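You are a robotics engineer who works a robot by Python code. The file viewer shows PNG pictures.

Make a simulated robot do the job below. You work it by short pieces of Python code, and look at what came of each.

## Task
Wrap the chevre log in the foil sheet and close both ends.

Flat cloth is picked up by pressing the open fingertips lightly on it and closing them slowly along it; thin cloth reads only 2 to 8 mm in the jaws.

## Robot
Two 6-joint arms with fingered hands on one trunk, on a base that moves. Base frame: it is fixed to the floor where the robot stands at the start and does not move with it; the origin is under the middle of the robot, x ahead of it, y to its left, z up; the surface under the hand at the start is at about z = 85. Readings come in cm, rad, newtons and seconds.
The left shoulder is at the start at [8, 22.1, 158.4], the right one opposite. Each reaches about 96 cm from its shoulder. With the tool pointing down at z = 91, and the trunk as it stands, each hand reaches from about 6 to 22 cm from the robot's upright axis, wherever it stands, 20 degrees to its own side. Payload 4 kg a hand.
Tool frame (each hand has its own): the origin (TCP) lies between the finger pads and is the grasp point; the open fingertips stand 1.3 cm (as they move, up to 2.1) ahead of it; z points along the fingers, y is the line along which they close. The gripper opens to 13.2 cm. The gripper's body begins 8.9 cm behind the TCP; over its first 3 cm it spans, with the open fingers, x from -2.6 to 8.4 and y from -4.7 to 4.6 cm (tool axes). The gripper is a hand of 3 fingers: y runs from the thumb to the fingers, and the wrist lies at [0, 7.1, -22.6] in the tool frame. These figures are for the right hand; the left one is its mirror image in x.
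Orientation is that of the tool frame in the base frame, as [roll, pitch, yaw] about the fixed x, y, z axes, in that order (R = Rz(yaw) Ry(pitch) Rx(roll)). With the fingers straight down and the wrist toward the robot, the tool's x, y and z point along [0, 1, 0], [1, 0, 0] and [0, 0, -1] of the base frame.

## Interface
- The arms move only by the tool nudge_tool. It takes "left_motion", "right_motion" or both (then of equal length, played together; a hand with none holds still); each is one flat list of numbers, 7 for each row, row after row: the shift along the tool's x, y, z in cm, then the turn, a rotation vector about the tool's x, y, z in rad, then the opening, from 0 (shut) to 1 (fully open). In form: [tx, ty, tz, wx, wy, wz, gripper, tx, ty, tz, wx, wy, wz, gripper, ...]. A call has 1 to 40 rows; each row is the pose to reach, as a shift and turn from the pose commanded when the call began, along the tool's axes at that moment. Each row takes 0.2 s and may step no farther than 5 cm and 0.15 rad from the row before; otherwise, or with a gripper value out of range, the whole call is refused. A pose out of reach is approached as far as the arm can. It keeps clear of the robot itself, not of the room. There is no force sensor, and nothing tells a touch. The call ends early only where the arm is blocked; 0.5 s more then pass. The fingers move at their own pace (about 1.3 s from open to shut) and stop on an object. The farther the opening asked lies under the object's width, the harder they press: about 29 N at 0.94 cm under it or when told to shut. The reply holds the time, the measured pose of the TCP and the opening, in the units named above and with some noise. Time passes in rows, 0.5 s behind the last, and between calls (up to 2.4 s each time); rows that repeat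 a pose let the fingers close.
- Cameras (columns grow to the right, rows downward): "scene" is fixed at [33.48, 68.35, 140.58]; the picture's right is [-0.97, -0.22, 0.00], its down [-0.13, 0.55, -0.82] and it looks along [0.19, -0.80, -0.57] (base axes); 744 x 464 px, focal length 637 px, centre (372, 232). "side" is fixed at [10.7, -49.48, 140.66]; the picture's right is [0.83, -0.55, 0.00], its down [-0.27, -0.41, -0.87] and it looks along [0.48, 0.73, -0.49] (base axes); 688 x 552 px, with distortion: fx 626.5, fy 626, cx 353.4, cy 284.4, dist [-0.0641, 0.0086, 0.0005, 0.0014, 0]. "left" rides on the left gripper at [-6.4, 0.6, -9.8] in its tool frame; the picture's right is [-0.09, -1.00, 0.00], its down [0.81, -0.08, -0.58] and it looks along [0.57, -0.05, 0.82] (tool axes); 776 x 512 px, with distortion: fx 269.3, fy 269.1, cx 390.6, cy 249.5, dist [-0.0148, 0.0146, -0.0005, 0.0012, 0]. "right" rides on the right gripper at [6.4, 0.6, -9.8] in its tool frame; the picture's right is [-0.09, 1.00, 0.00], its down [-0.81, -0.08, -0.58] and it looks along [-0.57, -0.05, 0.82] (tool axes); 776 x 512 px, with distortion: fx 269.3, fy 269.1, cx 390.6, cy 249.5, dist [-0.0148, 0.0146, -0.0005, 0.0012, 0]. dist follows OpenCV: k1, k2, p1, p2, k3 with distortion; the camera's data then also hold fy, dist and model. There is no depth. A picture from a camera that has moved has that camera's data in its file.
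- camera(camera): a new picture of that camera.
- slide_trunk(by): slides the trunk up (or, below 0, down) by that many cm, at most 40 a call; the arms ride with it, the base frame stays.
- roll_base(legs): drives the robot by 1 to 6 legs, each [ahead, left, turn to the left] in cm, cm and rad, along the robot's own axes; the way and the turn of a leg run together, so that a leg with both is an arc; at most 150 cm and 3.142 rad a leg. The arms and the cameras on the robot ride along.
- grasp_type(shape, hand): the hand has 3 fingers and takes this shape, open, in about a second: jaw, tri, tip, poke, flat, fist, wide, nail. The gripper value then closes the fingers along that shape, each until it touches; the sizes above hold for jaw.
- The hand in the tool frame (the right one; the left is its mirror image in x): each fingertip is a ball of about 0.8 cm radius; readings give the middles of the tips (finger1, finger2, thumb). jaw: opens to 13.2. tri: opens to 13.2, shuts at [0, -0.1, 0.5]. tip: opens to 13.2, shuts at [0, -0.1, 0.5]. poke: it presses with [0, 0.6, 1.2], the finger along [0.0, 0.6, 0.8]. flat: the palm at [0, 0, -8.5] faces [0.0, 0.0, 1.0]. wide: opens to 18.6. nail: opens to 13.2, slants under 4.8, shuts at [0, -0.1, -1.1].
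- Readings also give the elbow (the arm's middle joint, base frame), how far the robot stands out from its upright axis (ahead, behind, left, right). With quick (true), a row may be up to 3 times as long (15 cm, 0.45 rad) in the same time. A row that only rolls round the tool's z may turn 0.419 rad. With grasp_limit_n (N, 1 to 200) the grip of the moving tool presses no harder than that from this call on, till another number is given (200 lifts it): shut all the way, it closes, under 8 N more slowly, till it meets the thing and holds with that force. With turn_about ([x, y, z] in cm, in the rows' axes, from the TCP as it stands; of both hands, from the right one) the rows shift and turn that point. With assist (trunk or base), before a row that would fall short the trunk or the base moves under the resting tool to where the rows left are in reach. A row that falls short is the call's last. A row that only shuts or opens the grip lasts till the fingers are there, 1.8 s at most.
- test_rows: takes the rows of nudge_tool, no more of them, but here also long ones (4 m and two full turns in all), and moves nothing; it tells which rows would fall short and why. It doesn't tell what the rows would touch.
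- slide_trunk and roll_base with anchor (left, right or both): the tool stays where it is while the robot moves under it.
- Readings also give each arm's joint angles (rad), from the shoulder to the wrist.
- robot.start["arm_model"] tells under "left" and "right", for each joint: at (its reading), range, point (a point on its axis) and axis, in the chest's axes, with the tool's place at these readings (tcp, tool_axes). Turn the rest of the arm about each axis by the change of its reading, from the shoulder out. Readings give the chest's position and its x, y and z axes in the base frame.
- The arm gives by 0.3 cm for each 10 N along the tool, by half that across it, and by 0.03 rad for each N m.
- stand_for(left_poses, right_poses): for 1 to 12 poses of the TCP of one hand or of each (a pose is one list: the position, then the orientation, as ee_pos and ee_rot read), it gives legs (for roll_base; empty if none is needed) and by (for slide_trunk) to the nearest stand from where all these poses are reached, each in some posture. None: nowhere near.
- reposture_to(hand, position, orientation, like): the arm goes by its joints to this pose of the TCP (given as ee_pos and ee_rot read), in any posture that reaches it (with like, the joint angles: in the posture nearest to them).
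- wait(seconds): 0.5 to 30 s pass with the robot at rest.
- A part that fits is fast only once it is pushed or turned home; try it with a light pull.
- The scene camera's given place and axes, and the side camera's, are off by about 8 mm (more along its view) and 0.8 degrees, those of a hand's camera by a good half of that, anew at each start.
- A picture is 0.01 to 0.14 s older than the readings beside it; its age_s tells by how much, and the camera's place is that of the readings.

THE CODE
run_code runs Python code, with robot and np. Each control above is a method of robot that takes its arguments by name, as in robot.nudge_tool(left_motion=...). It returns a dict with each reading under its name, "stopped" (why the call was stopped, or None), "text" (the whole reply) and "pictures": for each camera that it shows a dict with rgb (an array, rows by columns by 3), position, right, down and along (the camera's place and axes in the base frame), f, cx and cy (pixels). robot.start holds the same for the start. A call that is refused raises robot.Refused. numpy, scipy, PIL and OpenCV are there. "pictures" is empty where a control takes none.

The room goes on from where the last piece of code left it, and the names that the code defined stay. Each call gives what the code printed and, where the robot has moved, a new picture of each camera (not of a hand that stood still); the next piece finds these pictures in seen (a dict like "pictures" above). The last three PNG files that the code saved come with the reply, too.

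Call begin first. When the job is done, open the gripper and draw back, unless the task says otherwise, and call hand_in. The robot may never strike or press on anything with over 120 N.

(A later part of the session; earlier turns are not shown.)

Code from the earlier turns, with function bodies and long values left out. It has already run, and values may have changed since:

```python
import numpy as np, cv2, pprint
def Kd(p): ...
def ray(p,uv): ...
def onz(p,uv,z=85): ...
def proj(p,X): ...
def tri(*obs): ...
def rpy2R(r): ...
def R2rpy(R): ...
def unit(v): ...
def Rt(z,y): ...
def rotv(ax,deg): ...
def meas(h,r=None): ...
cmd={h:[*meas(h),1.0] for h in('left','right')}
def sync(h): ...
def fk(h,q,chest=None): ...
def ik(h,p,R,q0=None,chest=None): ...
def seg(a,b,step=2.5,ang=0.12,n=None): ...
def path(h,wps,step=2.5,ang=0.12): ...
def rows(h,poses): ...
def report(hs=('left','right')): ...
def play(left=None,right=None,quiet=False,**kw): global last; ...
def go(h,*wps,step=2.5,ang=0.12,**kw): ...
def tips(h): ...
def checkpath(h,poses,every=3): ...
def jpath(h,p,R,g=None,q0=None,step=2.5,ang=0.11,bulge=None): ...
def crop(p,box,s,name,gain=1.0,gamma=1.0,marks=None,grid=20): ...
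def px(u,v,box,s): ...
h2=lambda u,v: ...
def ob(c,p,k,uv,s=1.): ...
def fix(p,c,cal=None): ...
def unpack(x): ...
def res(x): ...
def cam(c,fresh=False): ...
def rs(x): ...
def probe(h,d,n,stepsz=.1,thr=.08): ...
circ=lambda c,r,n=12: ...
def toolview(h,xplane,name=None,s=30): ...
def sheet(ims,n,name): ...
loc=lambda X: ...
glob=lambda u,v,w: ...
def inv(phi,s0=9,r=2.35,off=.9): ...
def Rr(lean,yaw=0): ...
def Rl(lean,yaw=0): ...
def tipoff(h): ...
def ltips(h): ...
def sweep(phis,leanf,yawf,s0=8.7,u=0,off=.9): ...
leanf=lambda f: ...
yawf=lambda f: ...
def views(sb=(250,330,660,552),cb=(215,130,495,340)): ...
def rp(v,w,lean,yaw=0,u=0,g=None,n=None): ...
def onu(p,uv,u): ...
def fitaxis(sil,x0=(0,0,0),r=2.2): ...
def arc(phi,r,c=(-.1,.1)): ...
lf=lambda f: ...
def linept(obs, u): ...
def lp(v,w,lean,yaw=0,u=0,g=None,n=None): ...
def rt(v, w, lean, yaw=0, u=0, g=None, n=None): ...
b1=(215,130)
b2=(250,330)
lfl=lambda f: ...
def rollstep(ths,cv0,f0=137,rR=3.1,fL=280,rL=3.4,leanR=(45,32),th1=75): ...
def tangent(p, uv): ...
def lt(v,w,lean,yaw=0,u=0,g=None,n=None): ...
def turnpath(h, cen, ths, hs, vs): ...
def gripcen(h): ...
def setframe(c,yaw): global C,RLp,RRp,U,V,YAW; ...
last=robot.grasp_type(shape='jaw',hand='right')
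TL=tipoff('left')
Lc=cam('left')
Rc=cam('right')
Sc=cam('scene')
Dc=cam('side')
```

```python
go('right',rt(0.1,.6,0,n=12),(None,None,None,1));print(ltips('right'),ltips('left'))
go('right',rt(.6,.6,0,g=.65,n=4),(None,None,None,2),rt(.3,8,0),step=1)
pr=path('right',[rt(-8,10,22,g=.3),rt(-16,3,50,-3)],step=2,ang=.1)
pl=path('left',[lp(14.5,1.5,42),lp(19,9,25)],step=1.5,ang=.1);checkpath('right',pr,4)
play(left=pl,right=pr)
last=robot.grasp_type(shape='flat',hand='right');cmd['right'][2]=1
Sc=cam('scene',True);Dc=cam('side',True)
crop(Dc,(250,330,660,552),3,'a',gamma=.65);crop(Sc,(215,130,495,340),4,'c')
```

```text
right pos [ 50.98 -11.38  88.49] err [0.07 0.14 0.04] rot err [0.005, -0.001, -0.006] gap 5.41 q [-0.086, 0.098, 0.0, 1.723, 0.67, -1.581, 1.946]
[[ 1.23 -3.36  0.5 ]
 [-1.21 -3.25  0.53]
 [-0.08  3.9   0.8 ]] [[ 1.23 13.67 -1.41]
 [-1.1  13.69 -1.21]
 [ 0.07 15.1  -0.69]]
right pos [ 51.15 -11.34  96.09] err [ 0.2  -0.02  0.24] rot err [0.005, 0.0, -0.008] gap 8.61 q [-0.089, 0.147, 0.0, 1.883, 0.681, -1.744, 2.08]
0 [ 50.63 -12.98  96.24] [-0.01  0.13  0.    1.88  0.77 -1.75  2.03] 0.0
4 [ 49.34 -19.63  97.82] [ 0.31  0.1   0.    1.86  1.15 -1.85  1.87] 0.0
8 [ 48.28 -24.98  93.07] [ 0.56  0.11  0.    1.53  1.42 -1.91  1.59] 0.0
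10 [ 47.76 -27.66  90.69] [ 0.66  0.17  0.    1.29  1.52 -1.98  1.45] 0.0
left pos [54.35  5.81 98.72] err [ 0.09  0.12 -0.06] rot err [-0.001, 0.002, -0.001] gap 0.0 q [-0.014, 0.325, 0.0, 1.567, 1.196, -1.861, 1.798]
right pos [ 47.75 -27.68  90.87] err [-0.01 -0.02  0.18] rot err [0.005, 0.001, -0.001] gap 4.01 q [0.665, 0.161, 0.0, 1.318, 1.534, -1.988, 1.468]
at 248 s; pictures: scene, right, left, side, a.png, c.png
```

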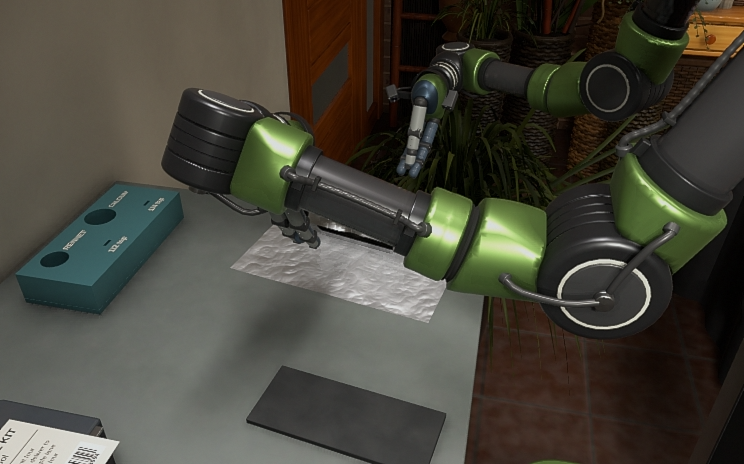

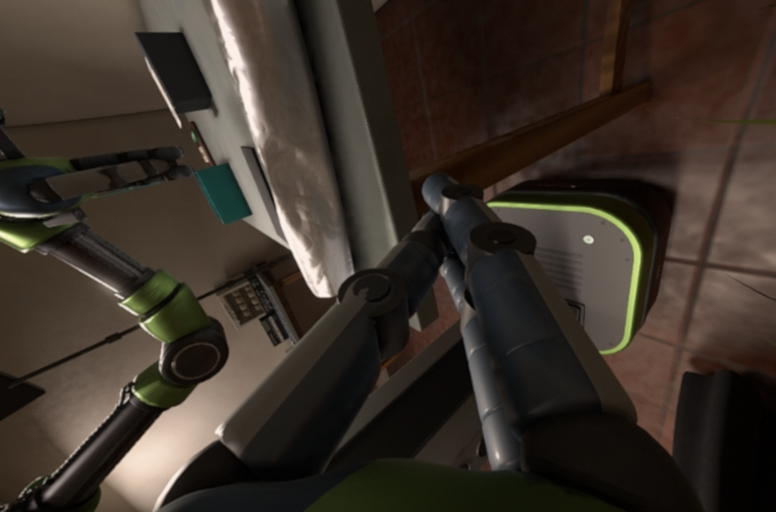

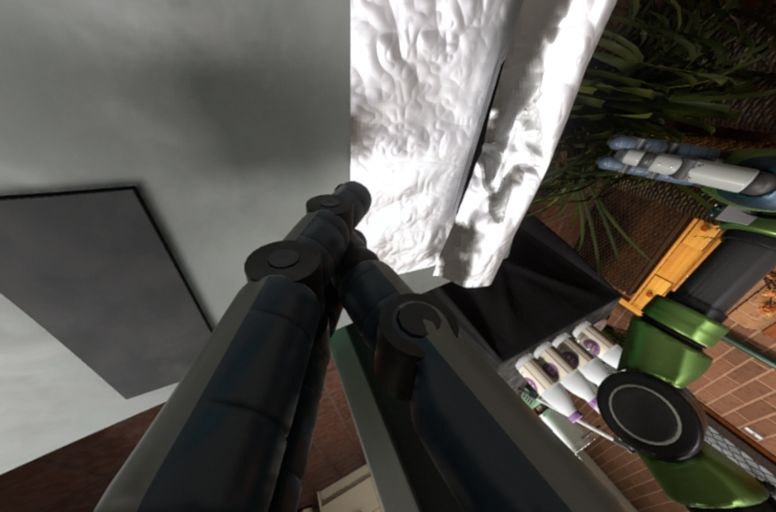

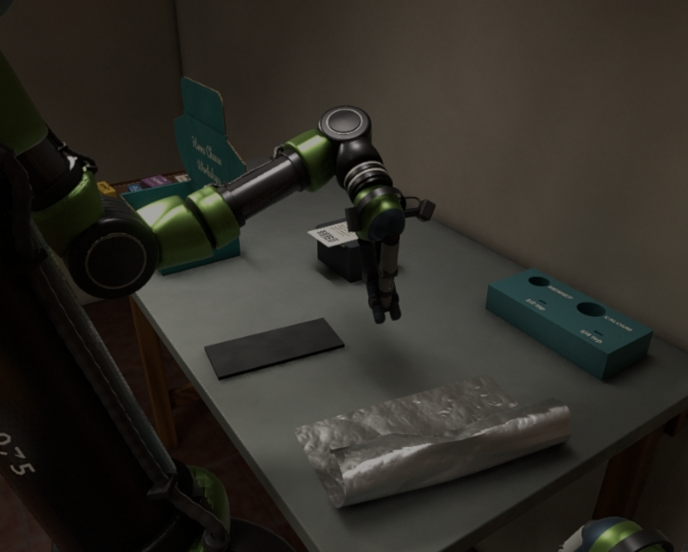

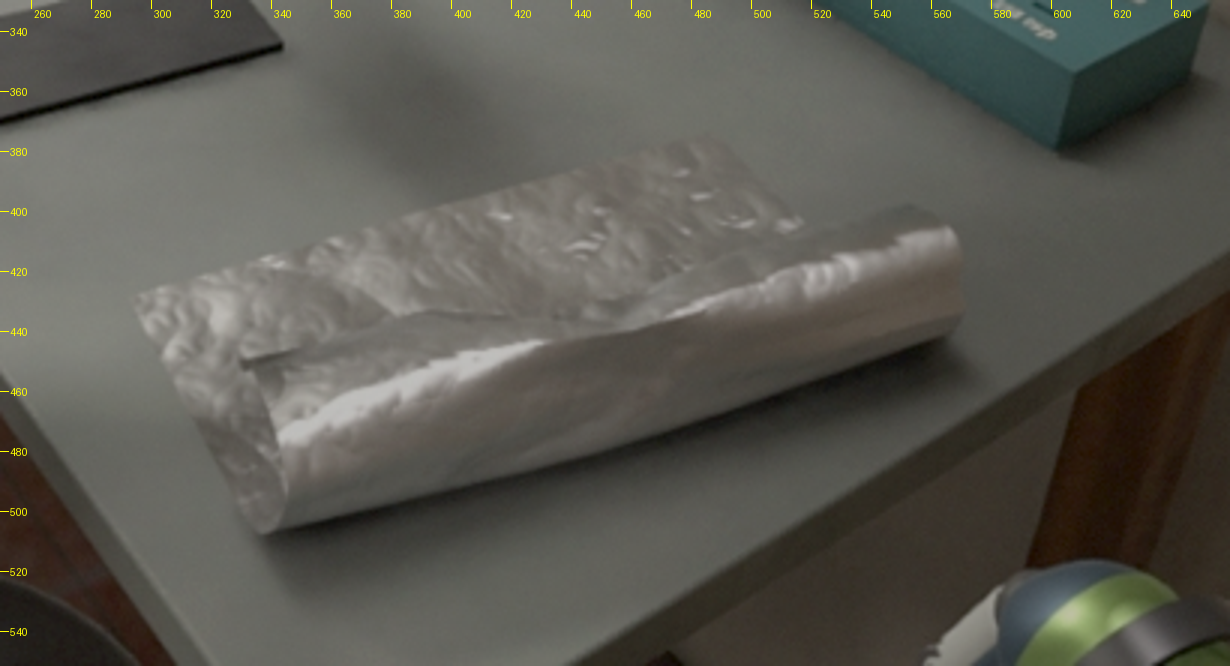

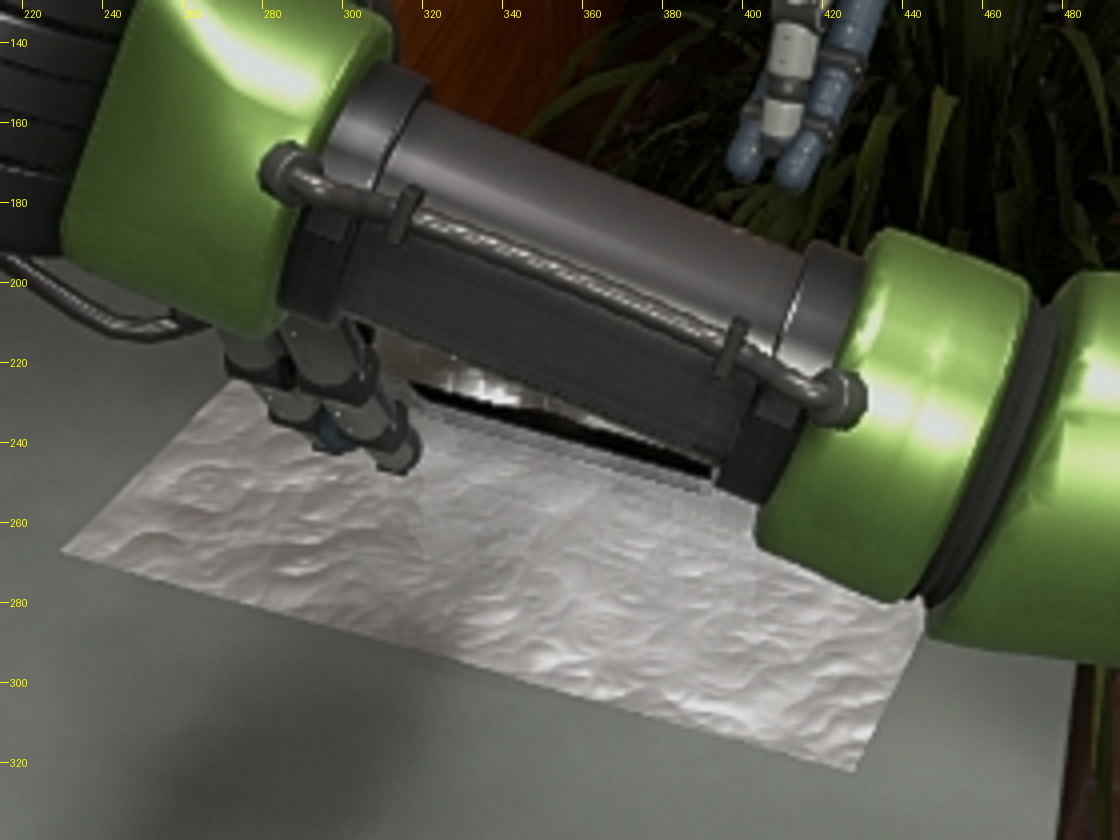

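```python
go('left',lp(22,17,12,u=3),step=2)
Sc=cam('scene',True);Lc=cam('left',True);Rc=cam('right');Dc=cam('side',True)
crop(Sc,(215,170,495,340),5,'c',gamma=.8);crop(Lc,(360,0,620,290),4,'b',gamma=.8)
print('NL',loc(onz(Sc,px(856,770,b1,4),85.1)),'FL',loc(onz(Sc,px(61,550,b1,4),85.1)))
print('slit',loc(onz(Sc,px(412,386,b1,4),86)),loc(onz(Sc,px(712,478,b1,4),86)))
for uv in[(240,300),(238,100)]: pass
for p,uv in[(Dc,px(300,527,b2,3)),(Dc,px(450,492,b2,3)),(Dc,px(600,452,b2,3)),(Dc,px(780,390,b2,3)),(Dc,px(940,340,b2,3)),(Rc,(212,5)),(Rc,(243,100)),(Rc,(268,190)),(Rc,(295,260))]: print(*tangent(p,uv))
```

```text
left pos [ 57.9    7.53 106.28] err [ 0.22 -0.04 -0.13] rot err [0.002, 0.002, 0.003] gap 0.0 q [-0.059, 0.485, 0.0, 1.648, 1.031, -1.998, 1.967]
NL [-14.98  15.02  -2.3 ] FL [14.99 15.34 -2.3 ]
slit [ 7.65  2.04 -1.4 ] [-5.25  3.08 -1.4 ]
[-0.78 -0.62] 1.2050806739201505 -13.557944067292024
[-0.78 -0.62] 1.6808438789393634 -7.597669297328096
[-0.79 -0.62] 2.0274590100994345 -1.2315353291036402
[-0.79 -0.62] 1.9888678235951076 7.177262100048891
[-0.79 -0.61] 2.1726548439899602 15.182488577474789
[-0.24 -0.97] -3.2182772954570176 11.09827416660307
[-0.23 -0.97] -3.526323251384998 5.663293313550314
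[-0.2  -0.98] -4.224633564217277 -1.4254051249467345
[-0.2  -0.98] -4.265127265217679 -9.221409126040117
at 249 s; pictures: scene, left, side, c.png, b.png
```

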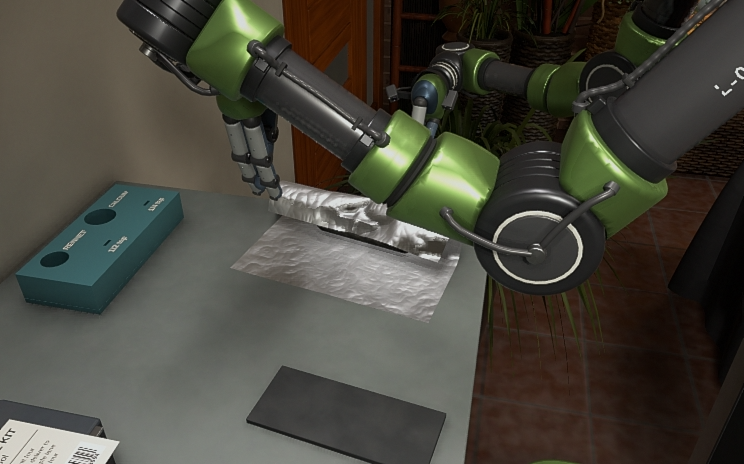

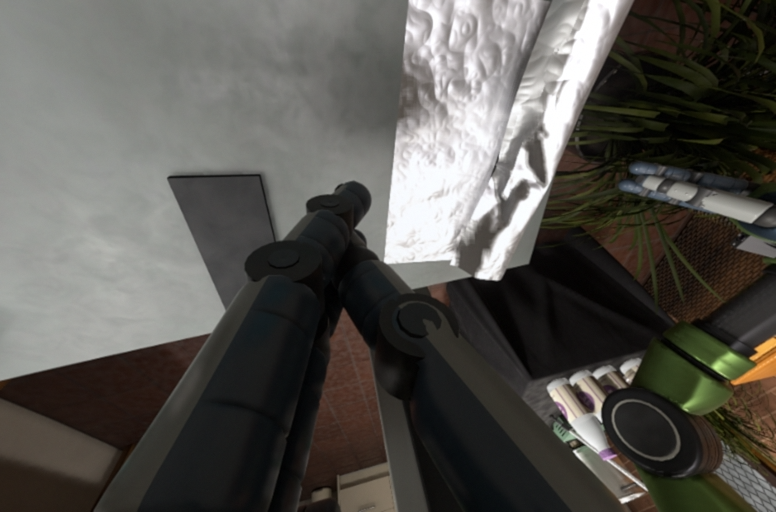

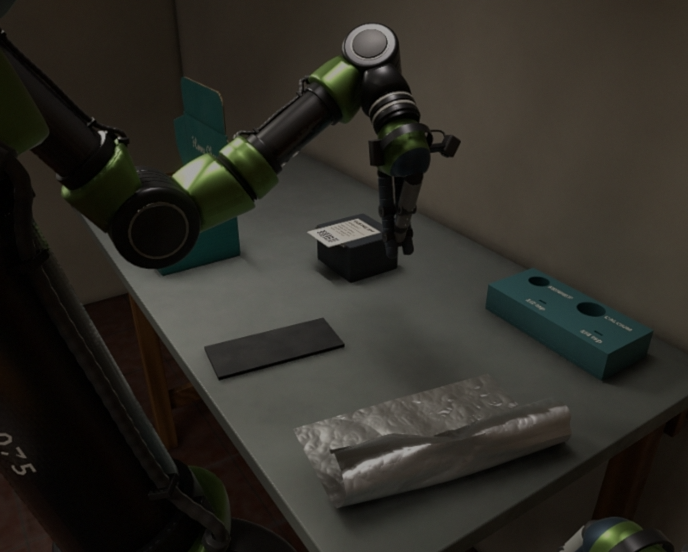

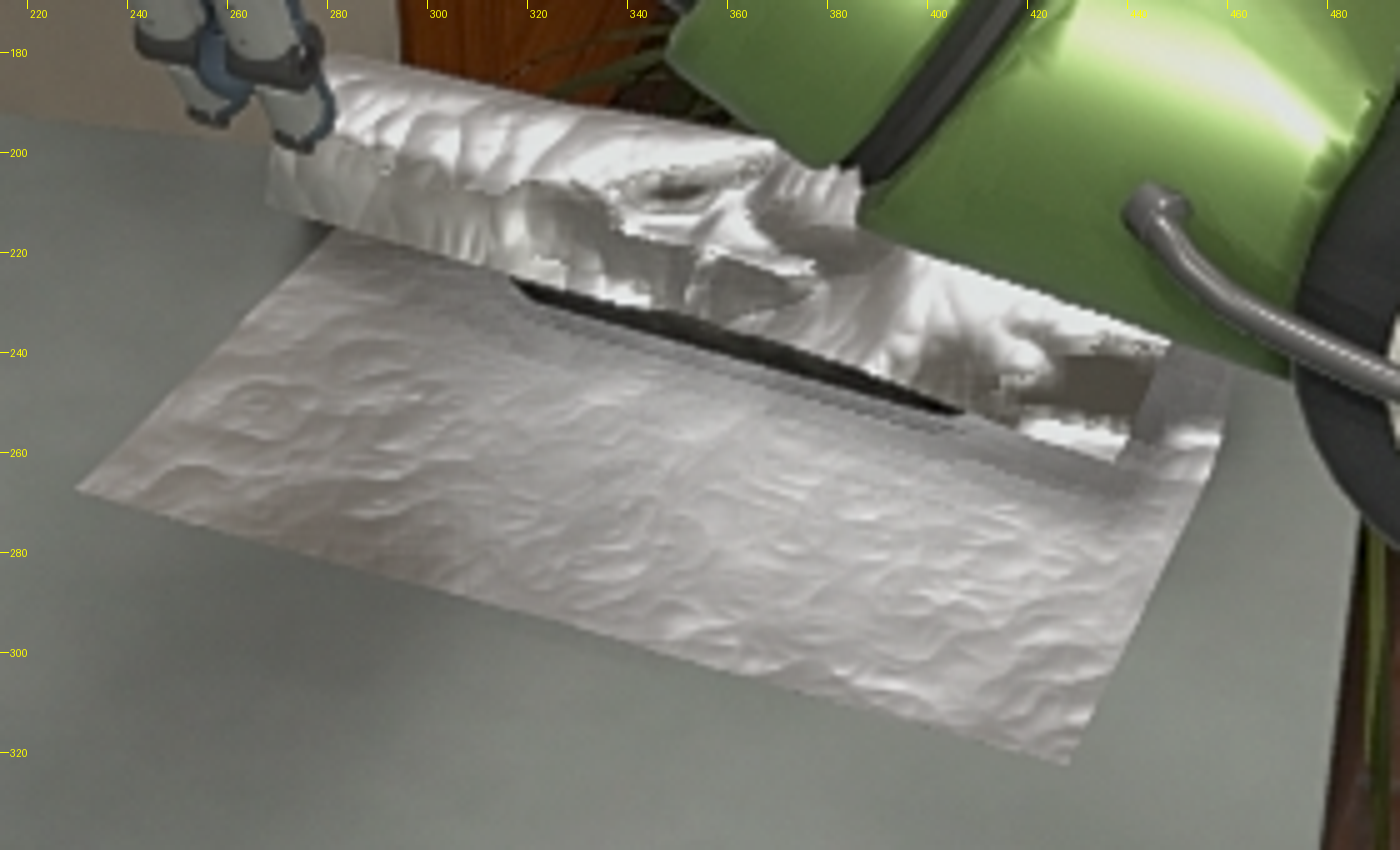

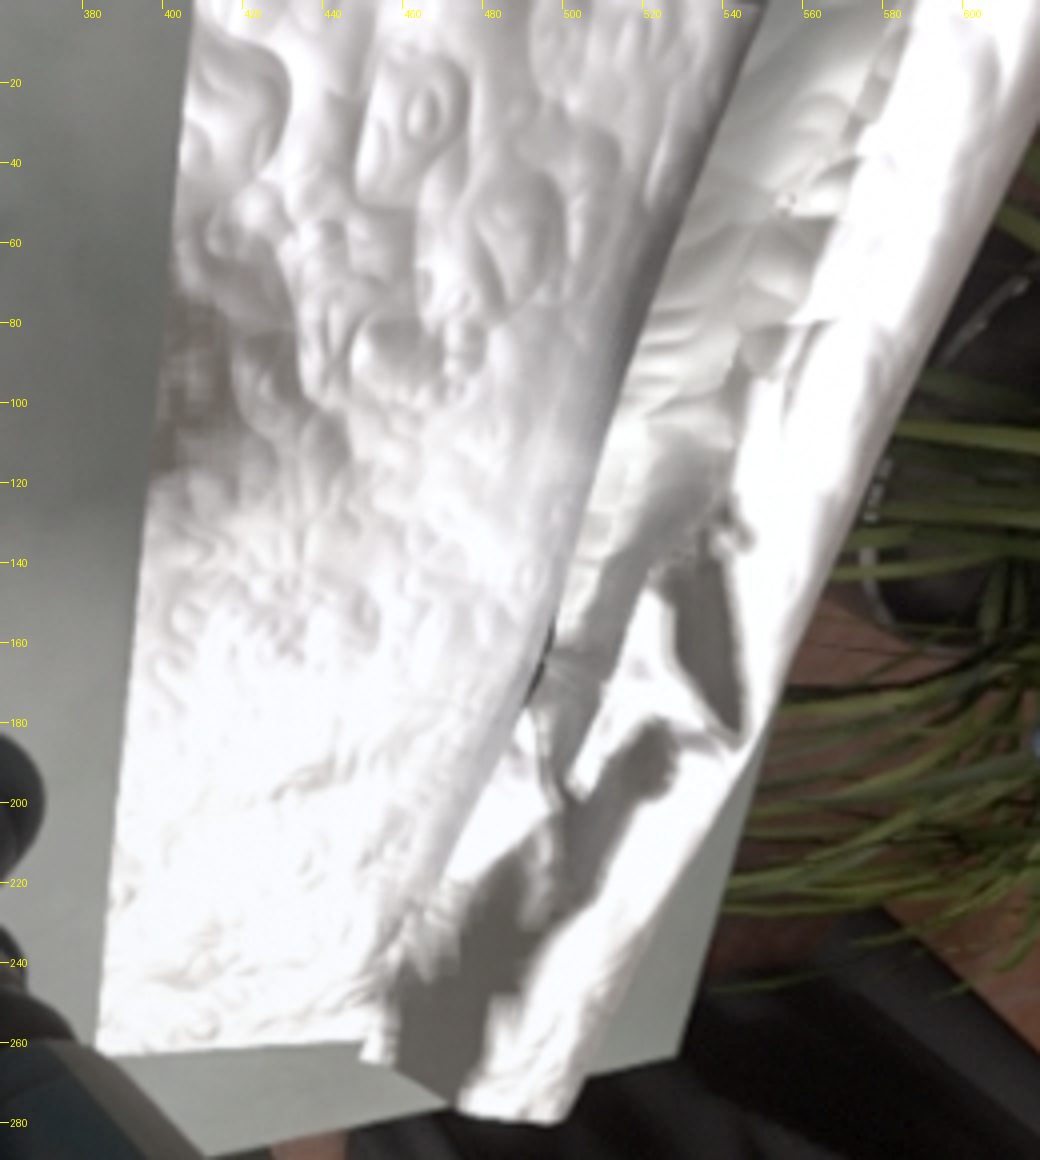

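```python
b5=(215,170)
print('near end',loc(onz(Sc,px(963,412,b5,5),86)),'edge',[(loc(X),e) for X,e in[tri((Sc,px(690,320,b5,5)),(Lc,(497,162)))]],'apex',[(loc(X),e) for X,e in[tri((Dc,px(545,340,b2,3)),(Lc,(544,186)))]])
TL=tipoff('left');TR=tipoff('right');print(TL,TR)
c0=(.6,.05)
pl=path('left',[lp(9,4,42),lp(5.5,.6,46),lp(*arc(262,3.5,c0),46,n=4)],step=1.6,ang=.1)
pr=path('right',[rp(-6,2,50),rp(*arc(105,3.7,c0),50,n=4)],step=1.2,ang=.1);checkpath('right',pr,5)
play(left=pl,right=pr)
pr=path('right',[rp(*arc(105,3.2,c0),50,n=2)]+[rp(*arc(f,3.15,c0),np.interp(f,[105,160],[50,40]),n=1) for f in range(110,161,5)]+[(None,None,None,1)])
play(right=pr);print(ltips('right'),ltips('left'))
crop(cam('left',True),(150,0,650,450),2,'b',gamma=.8)
```

```text
near end [-7.47  2.9  -1.4 ] edge [(array([ 1.  ,  3.4 , -0.07]), [0.08, 0.08])] apex [(array([-1.65, -0.17,  3.52]), [1.43, 1.43])]
[-0.    2.06  1.61] [-0.    2.59  1.62]
0 [ 47.97 -26.6   90.86] [ 0.64  0.16  0.    1.32  1.53 -1.97  1.47] 0.0
5 [ 49.   -21.32  91.73] [ 0.51  0.11  0.    1.4   1.55 -1.87  1.51] 0.0
10 [ 49.97 -16.35  92.18] [ 0.39  0.09  0.    1.45  1.56 -1.77  1.53] 0.0
13 [ 50.41 -14.12  91.44] [ 0.34  0.08  0.    1.43  1.56 -1.72  1.51] 0.0
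left pos [51.76 -7.82 90.33] err [ 0.14  0.07 -0.21] rot err [0.0, -0.001, 0.001] gap 0.0 q [-0.188, 0.304, 0.0, 1.152, 1.501, -1.566, 1.454]
right pos [ 50.29 -14.26  91.54] err [-0.12 -0.14  0.1 ] rot err [0.003, 0.005, -0.007] gap 0.04 q [0.342, 0.063, 0.0, 1.457, 1.566, -1.712, 1.522]
right pos [ 51.04 -11.27  93.57] err [ 0.06 -0.11  0.25] rot err [0.003, -0.002, -0.004] gap 0.04 q [0.22, 0.047, 0.0, 1.641, 1.405, -1.614, 1.677]
[[ 1.27 -0.61  3.27]
 [-1.12 -0.51  3.25]
 [ 0.1  -1.41  4.62]] [[ 1.36  4.07  0.47]
 [-0.98  4.21  0.32]
 [ 0.21  5.6   1.17]]
at 257 s; pictures: scene, right, left, side, b.png
```

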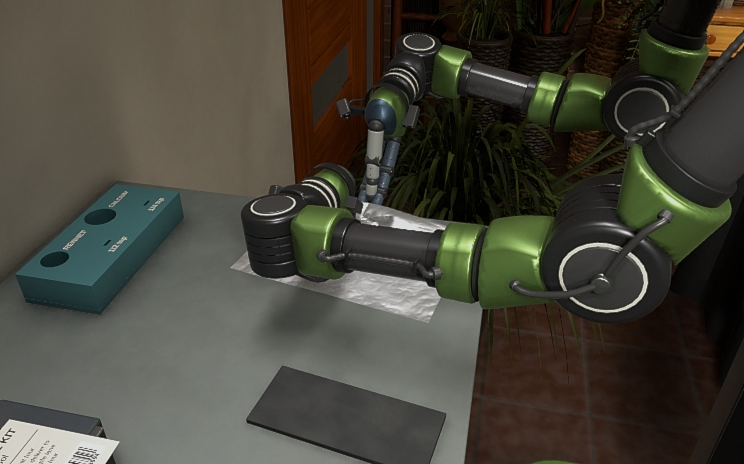

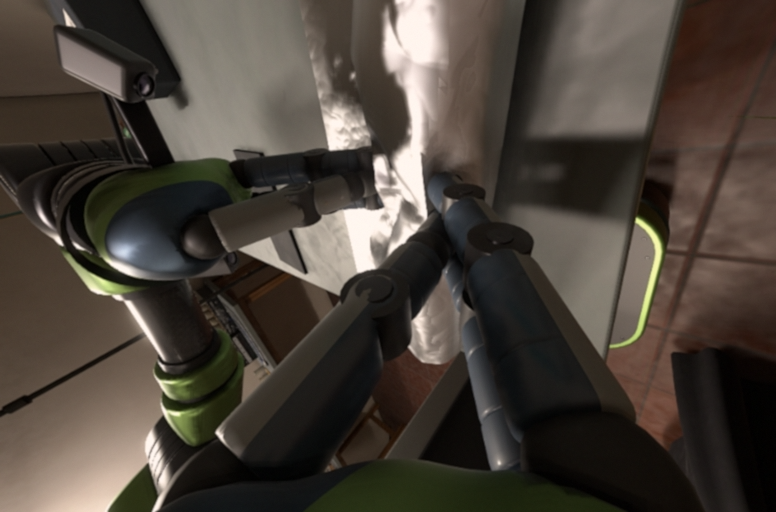

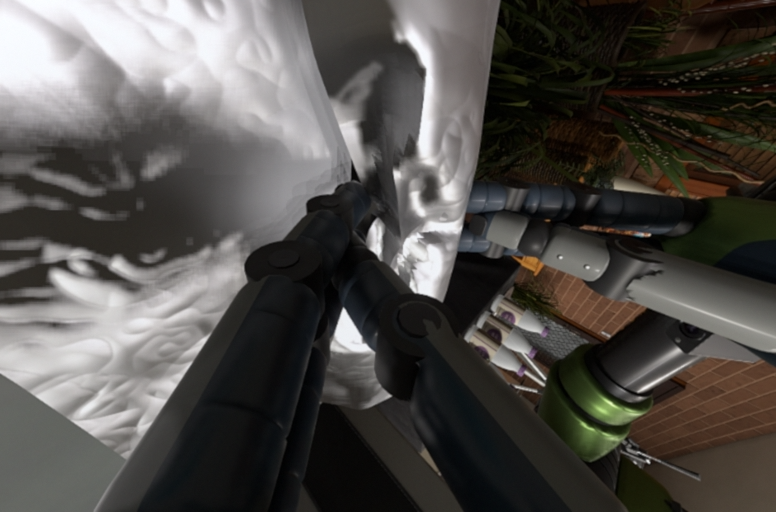

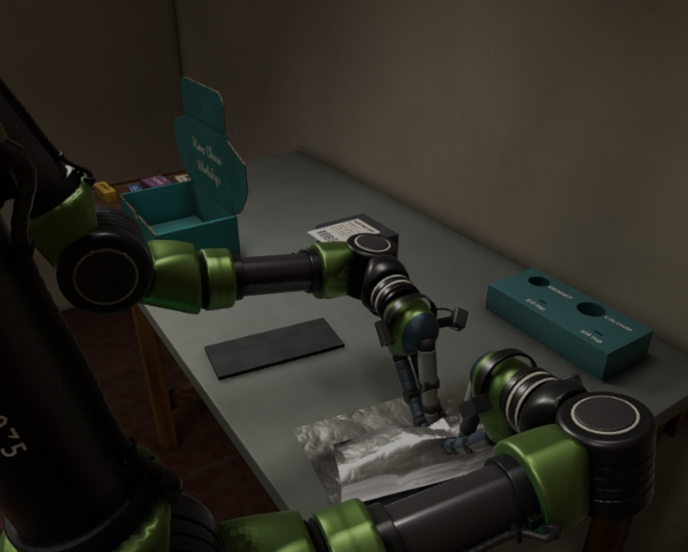

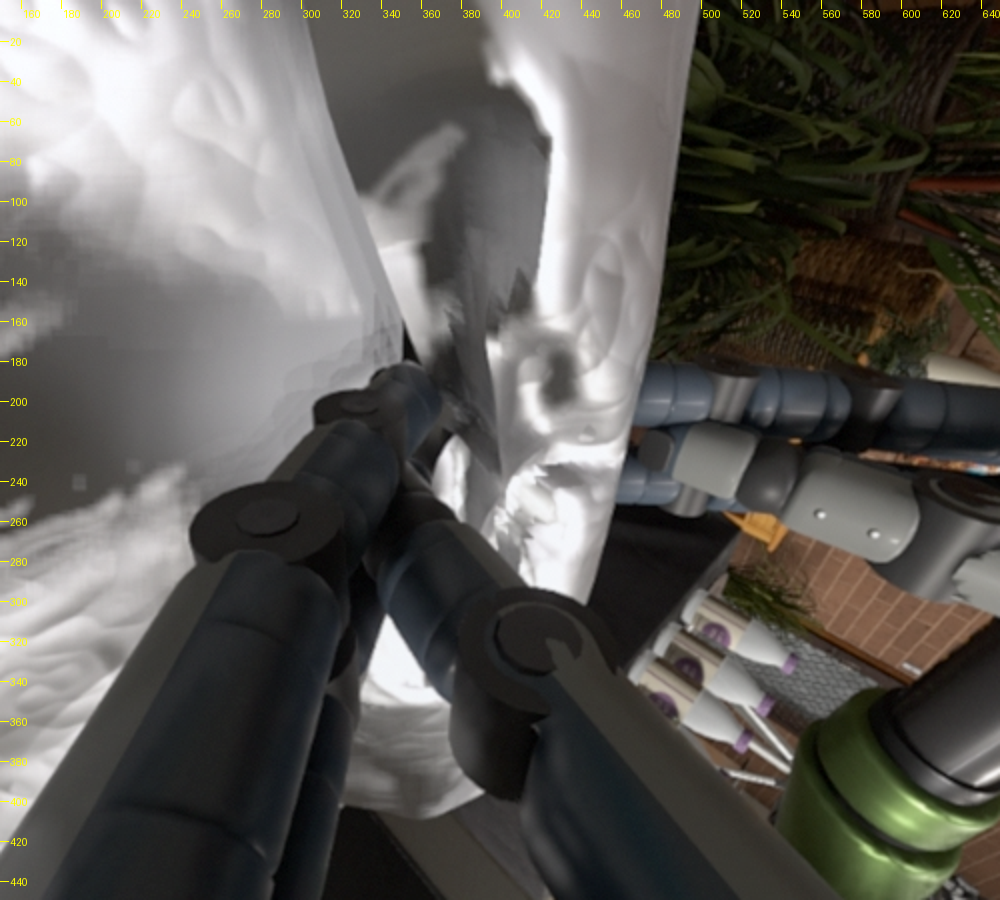

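```python
pl=path('left',[lp(8.5,1.5,46),lp(7.5,6.5,32),lp(2.2,6.2,24),(None,None,None,1)],step=1,ang=.08)
play(left=pl);print(ltips('left'),ltips('right'))
Sc=cam('scene',True);Dc=cam('side',True)
crop(Dc,(250,330,660,552),3,'a',gamma=.65);crop(Sc,(215,170,495,340),5,'c',gamma=.8)
```

```text
left pos [ 51.32 -10.68  95.83] err [ 0.24 -0.02 -0.08] rot err [0.001, -0.005, 0.001] gap 0.0 q [-0.363, 0.309, 0.0, 1.515, 1.086, -1.529, 1.868]
[[ 1.48  2.07  6.21]
 [-0.86  2.25  6.12]
 [ 0.32  3.23  7.43]] [[ 1.27 -0.63  3.25]
 [-1.12 -0.53  3.24]
 [ 0.1  -1.43  4.6 ]]
at 261 s; pictures: scene, left, side, a.png, c.png
```

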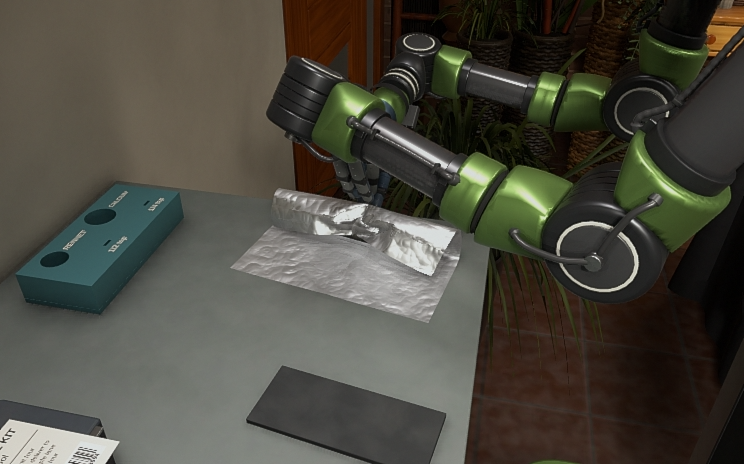

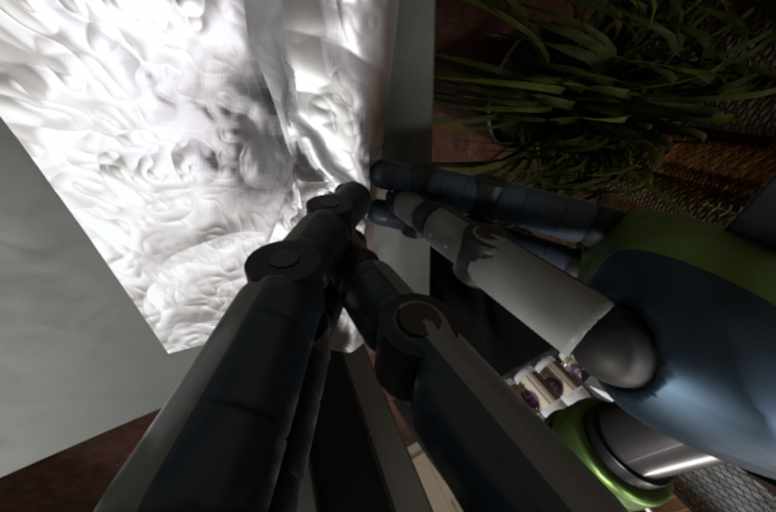

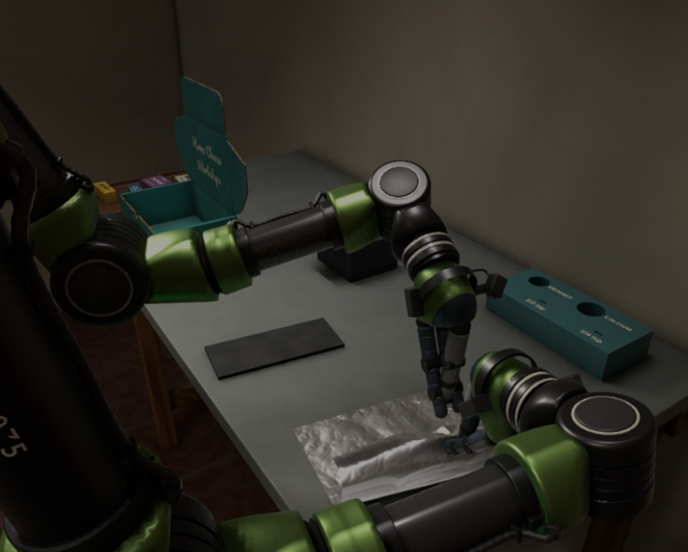

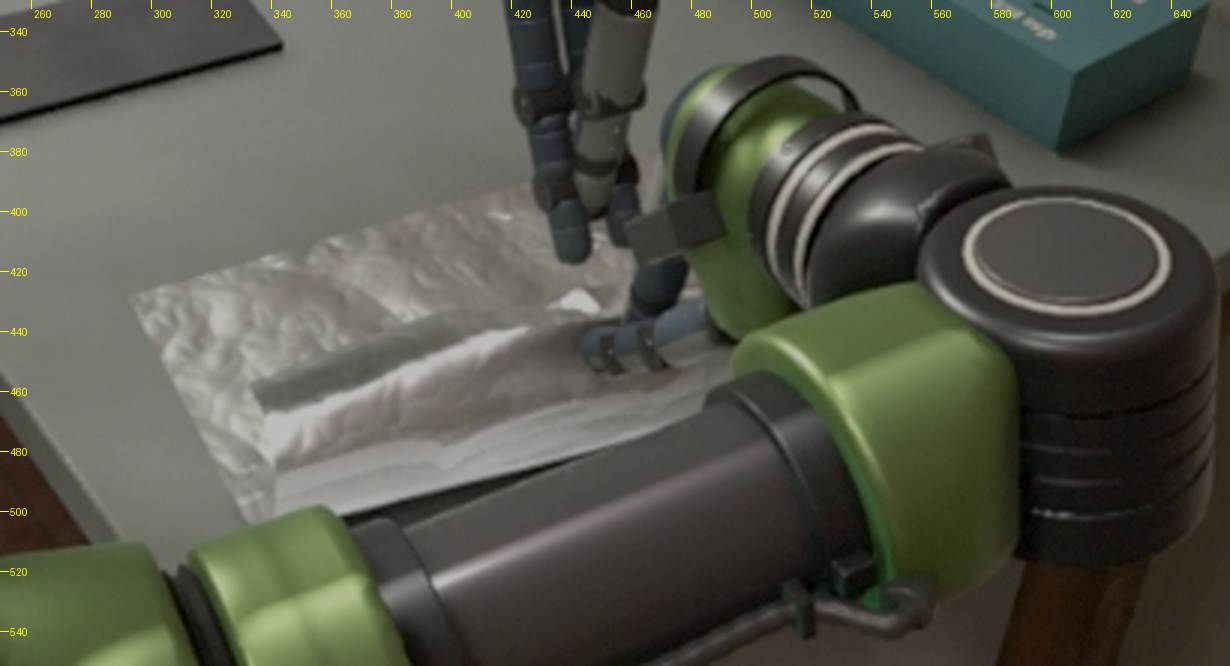

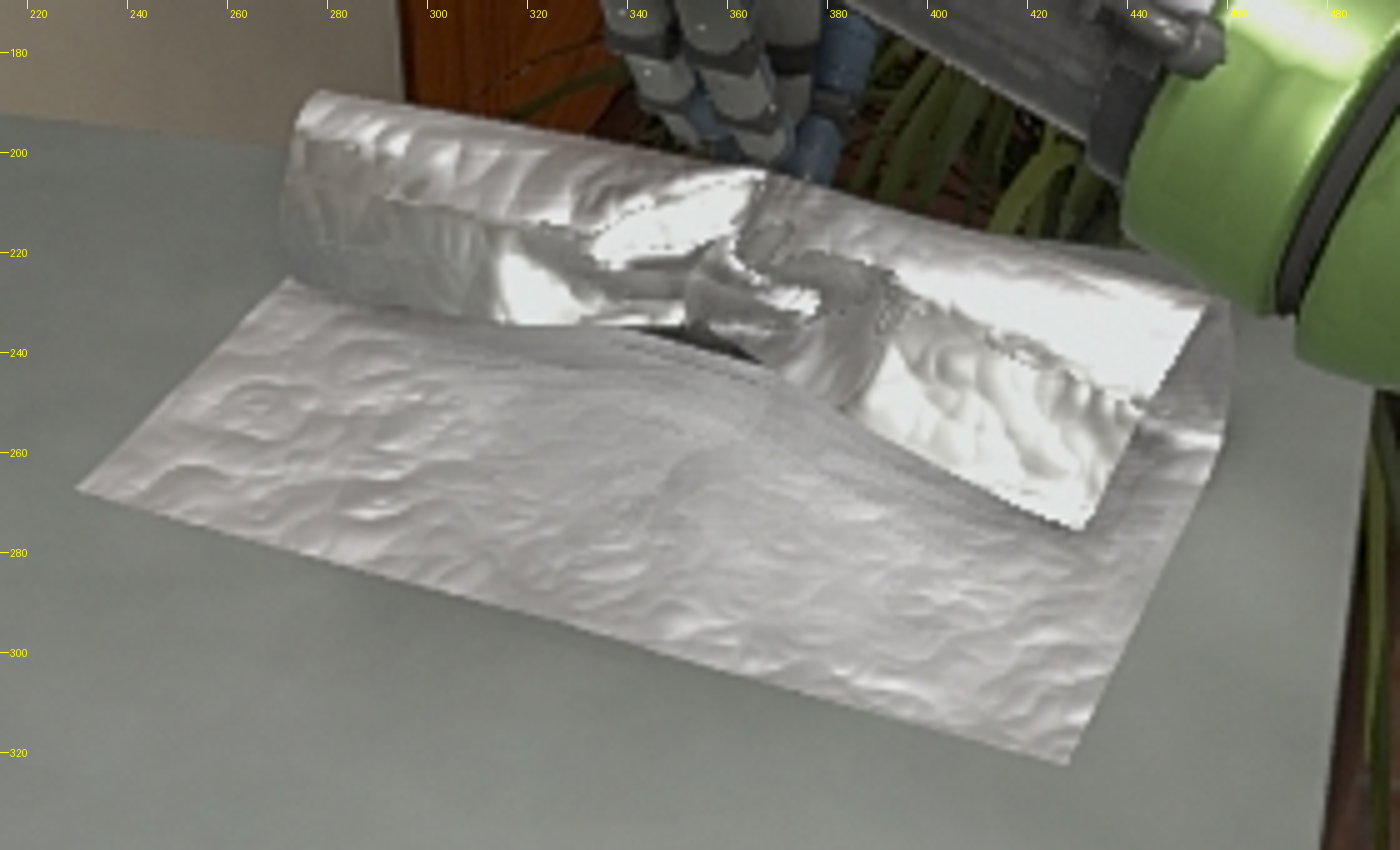

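```python
TL=tipoff('left');print(TL)
lfl=lambda f:np.interp(f,[195,240,295],[24,36,48])
pl=path('left',[lp(*arc(200,4.4,c0),24,u=.3),lp(*arc(200,3.4,c0),25,u=.3)]+[lp(*arc(f,3.35,c0),lfl(f),u=.3,n=1) for f in range(204,289,4)]+[(None,None,None,1)],step=.4)
play(left=pl);print(ltips('left'),ltips('right'))
crop(cam('left',True),(150,0,650,450),2,'b',gamma=.8)
go('left',lp(8.5,1,46),lp(8,7,30),lp(3,7,22),step=1.2,ang=.1)
Sc=cam('scene',True);Dc=cam('side',True)
crop(Dc,(250,330,660,552),3,'a',gamma=.65);crop(Sc,(215,170,495,340),5,'c',gamma=.8)
```

```text
[-0.    1.98  1.6 ]
left pos [51.98 -8.11 88.77] err [ 0.11  0.05 -0.18] rot err [0.006, -0.001, 0.001] gap 0.0 q [-0.194, 0.326, 0.0, 1.068, 1.504, -1.557, 1.393]
[[ 1.61  3.58 -1.  ]
 [-0.73  3.66 -0.62]
 [ 0.38  5.3  -0.33]] [[ 1.27 -0.62  3.26]
 [-1.12 -0.52  3.25]
 [ 0.1  -1.52  4.49]]
left pos [51.43 -9.94 96.31] err [ 0.2  -0.06 -0.32] rot err [0.0, -0.001, -0.001] gap 0.0 q [-0.358, 0.314, 0.0, 1.541, 1.056, -1.56, 1.895]
at 273 s; pictures: scene, left, side, b.png, a.png, c.png
```

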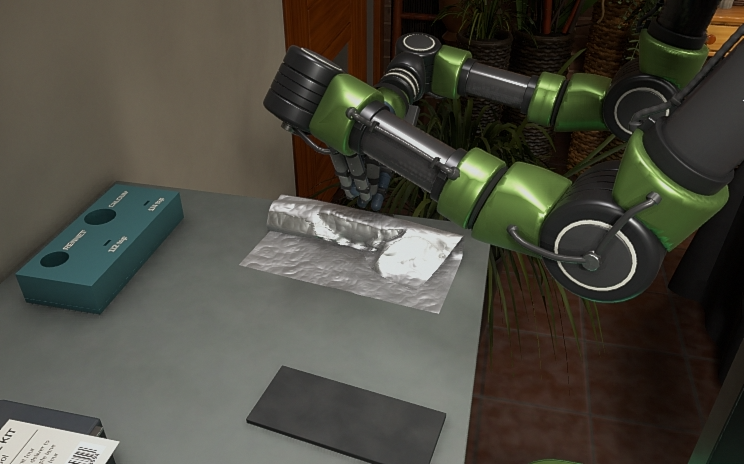

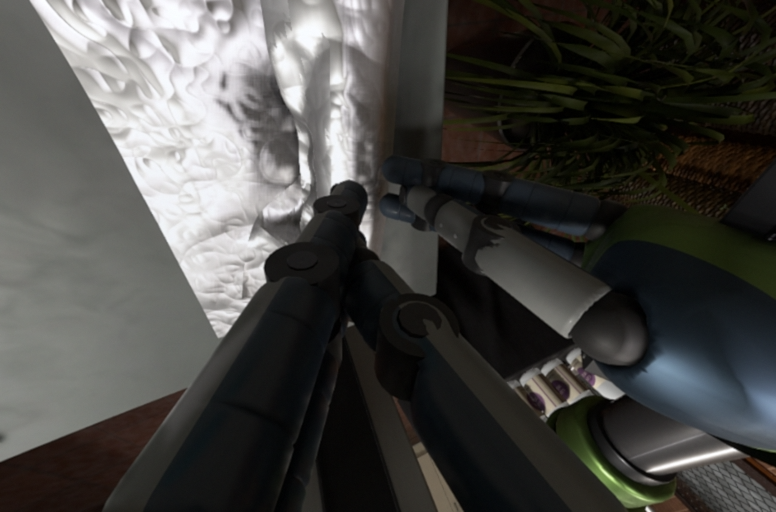

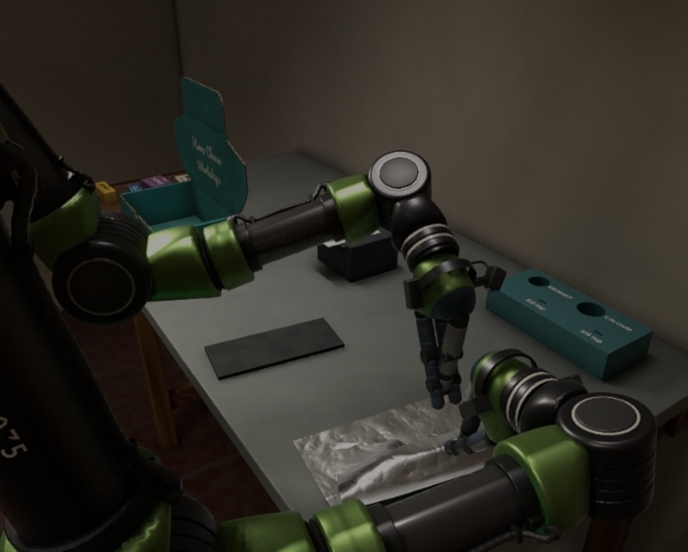

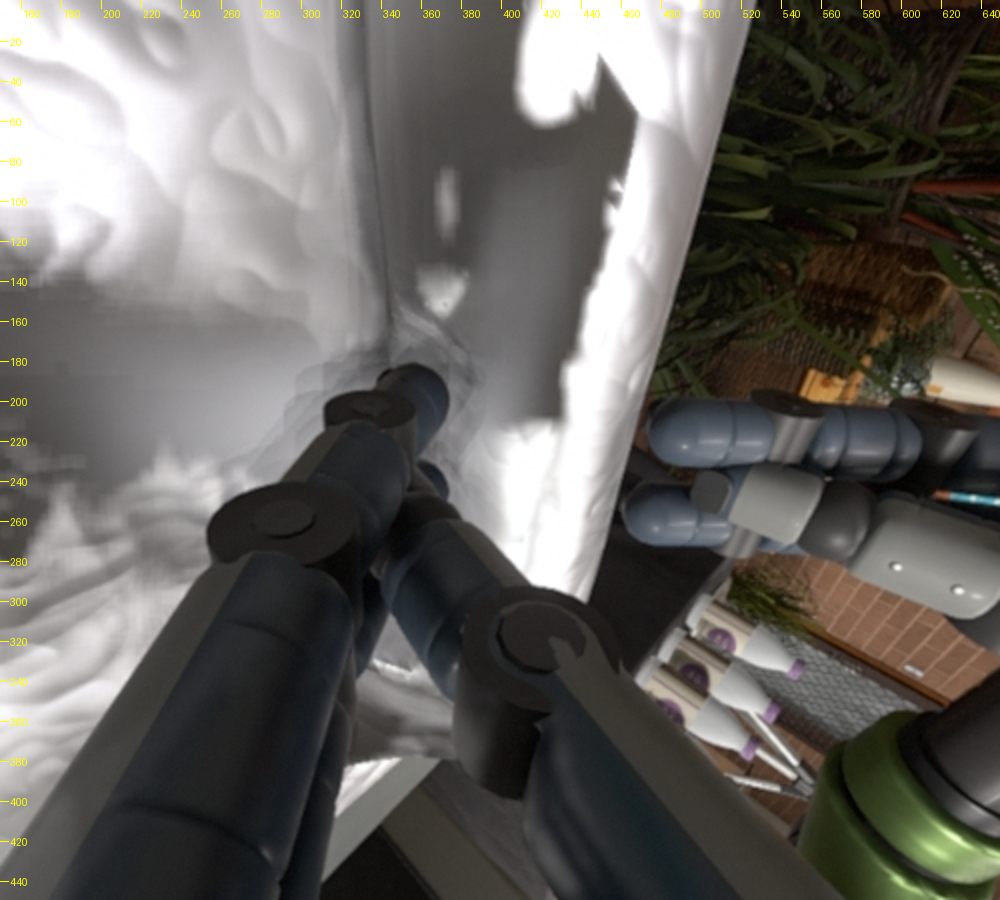

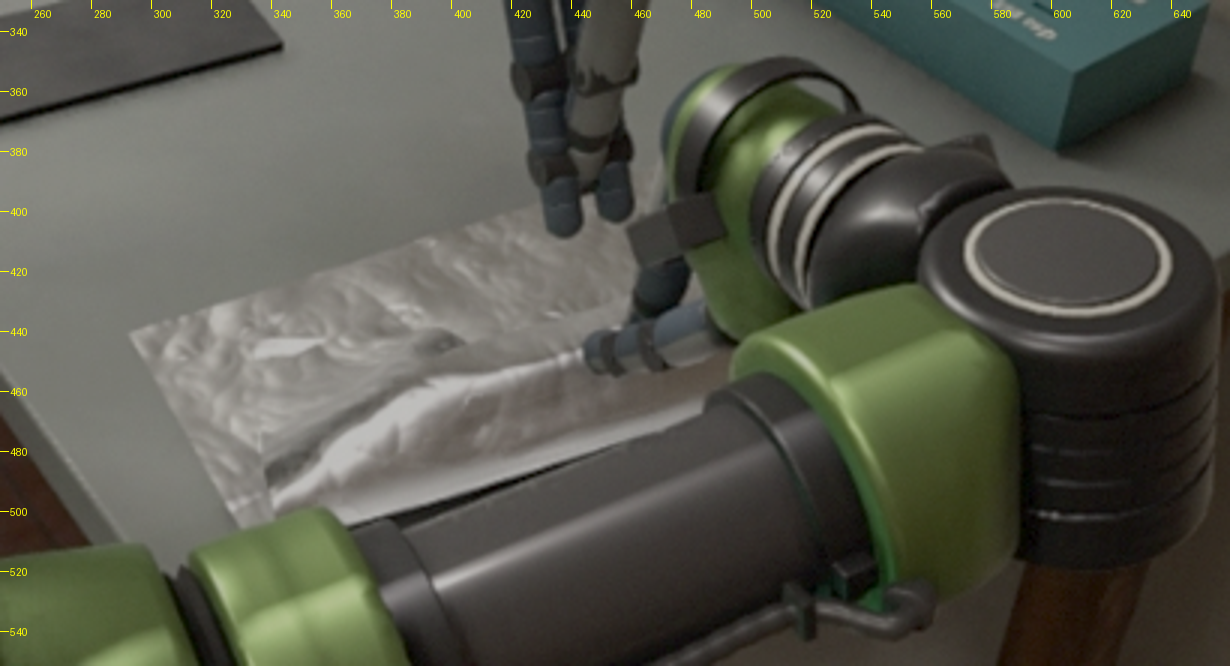

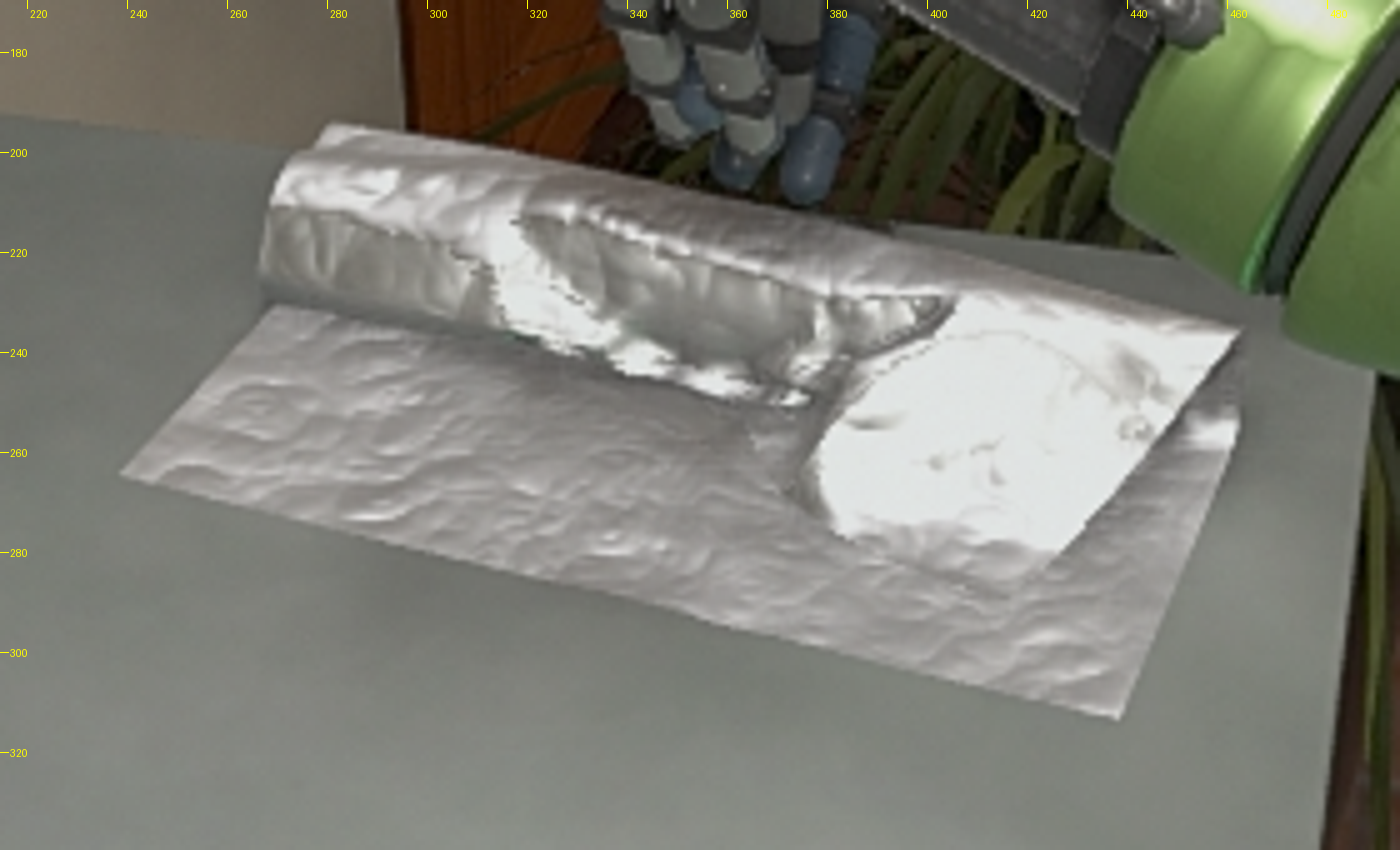

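```python
pr=path('right',[rp(-4,6,42),rp(-17,1,54,-5)],step=1.5,ang=.1)
pl=path('left',[lp(4,12,0,u=-3)],step=1.5,ang=.1)
play(left=pl,right=pr)
Sc=cam('scene',True);Dc=cam('side',True);Lc=cam('left',True)
crop(Dc,(270,350,600,540),4,'a',gamma=.65);crop(Sc,(215,170,495,340),5,'c',gamma=1.1);crop(Lc,(150,0,600,400),2.5,'b',gamma=1.2)
```

```text
left pos [ 48.37  -9.06 100.81] err [ 0.03  0.   -0.19] rot err [0.004, 0.001, 0.0] gap 0.0 q [-0.525, 0.356, 0.0, 1.744, 0.667, -1.777, 2.154]
right pos [ 47.63 -28.25  91.49] err [-0.08 -0.15  0.04] rot err [0.003, 0.001, -0.003] gap 0.04 q [0.691, 0.157, 0.0, 1.295, 1.599, -1.984, 1.473]
at 277 s; pictures: scene, right, left, side, a.png, c.png, b.png
```

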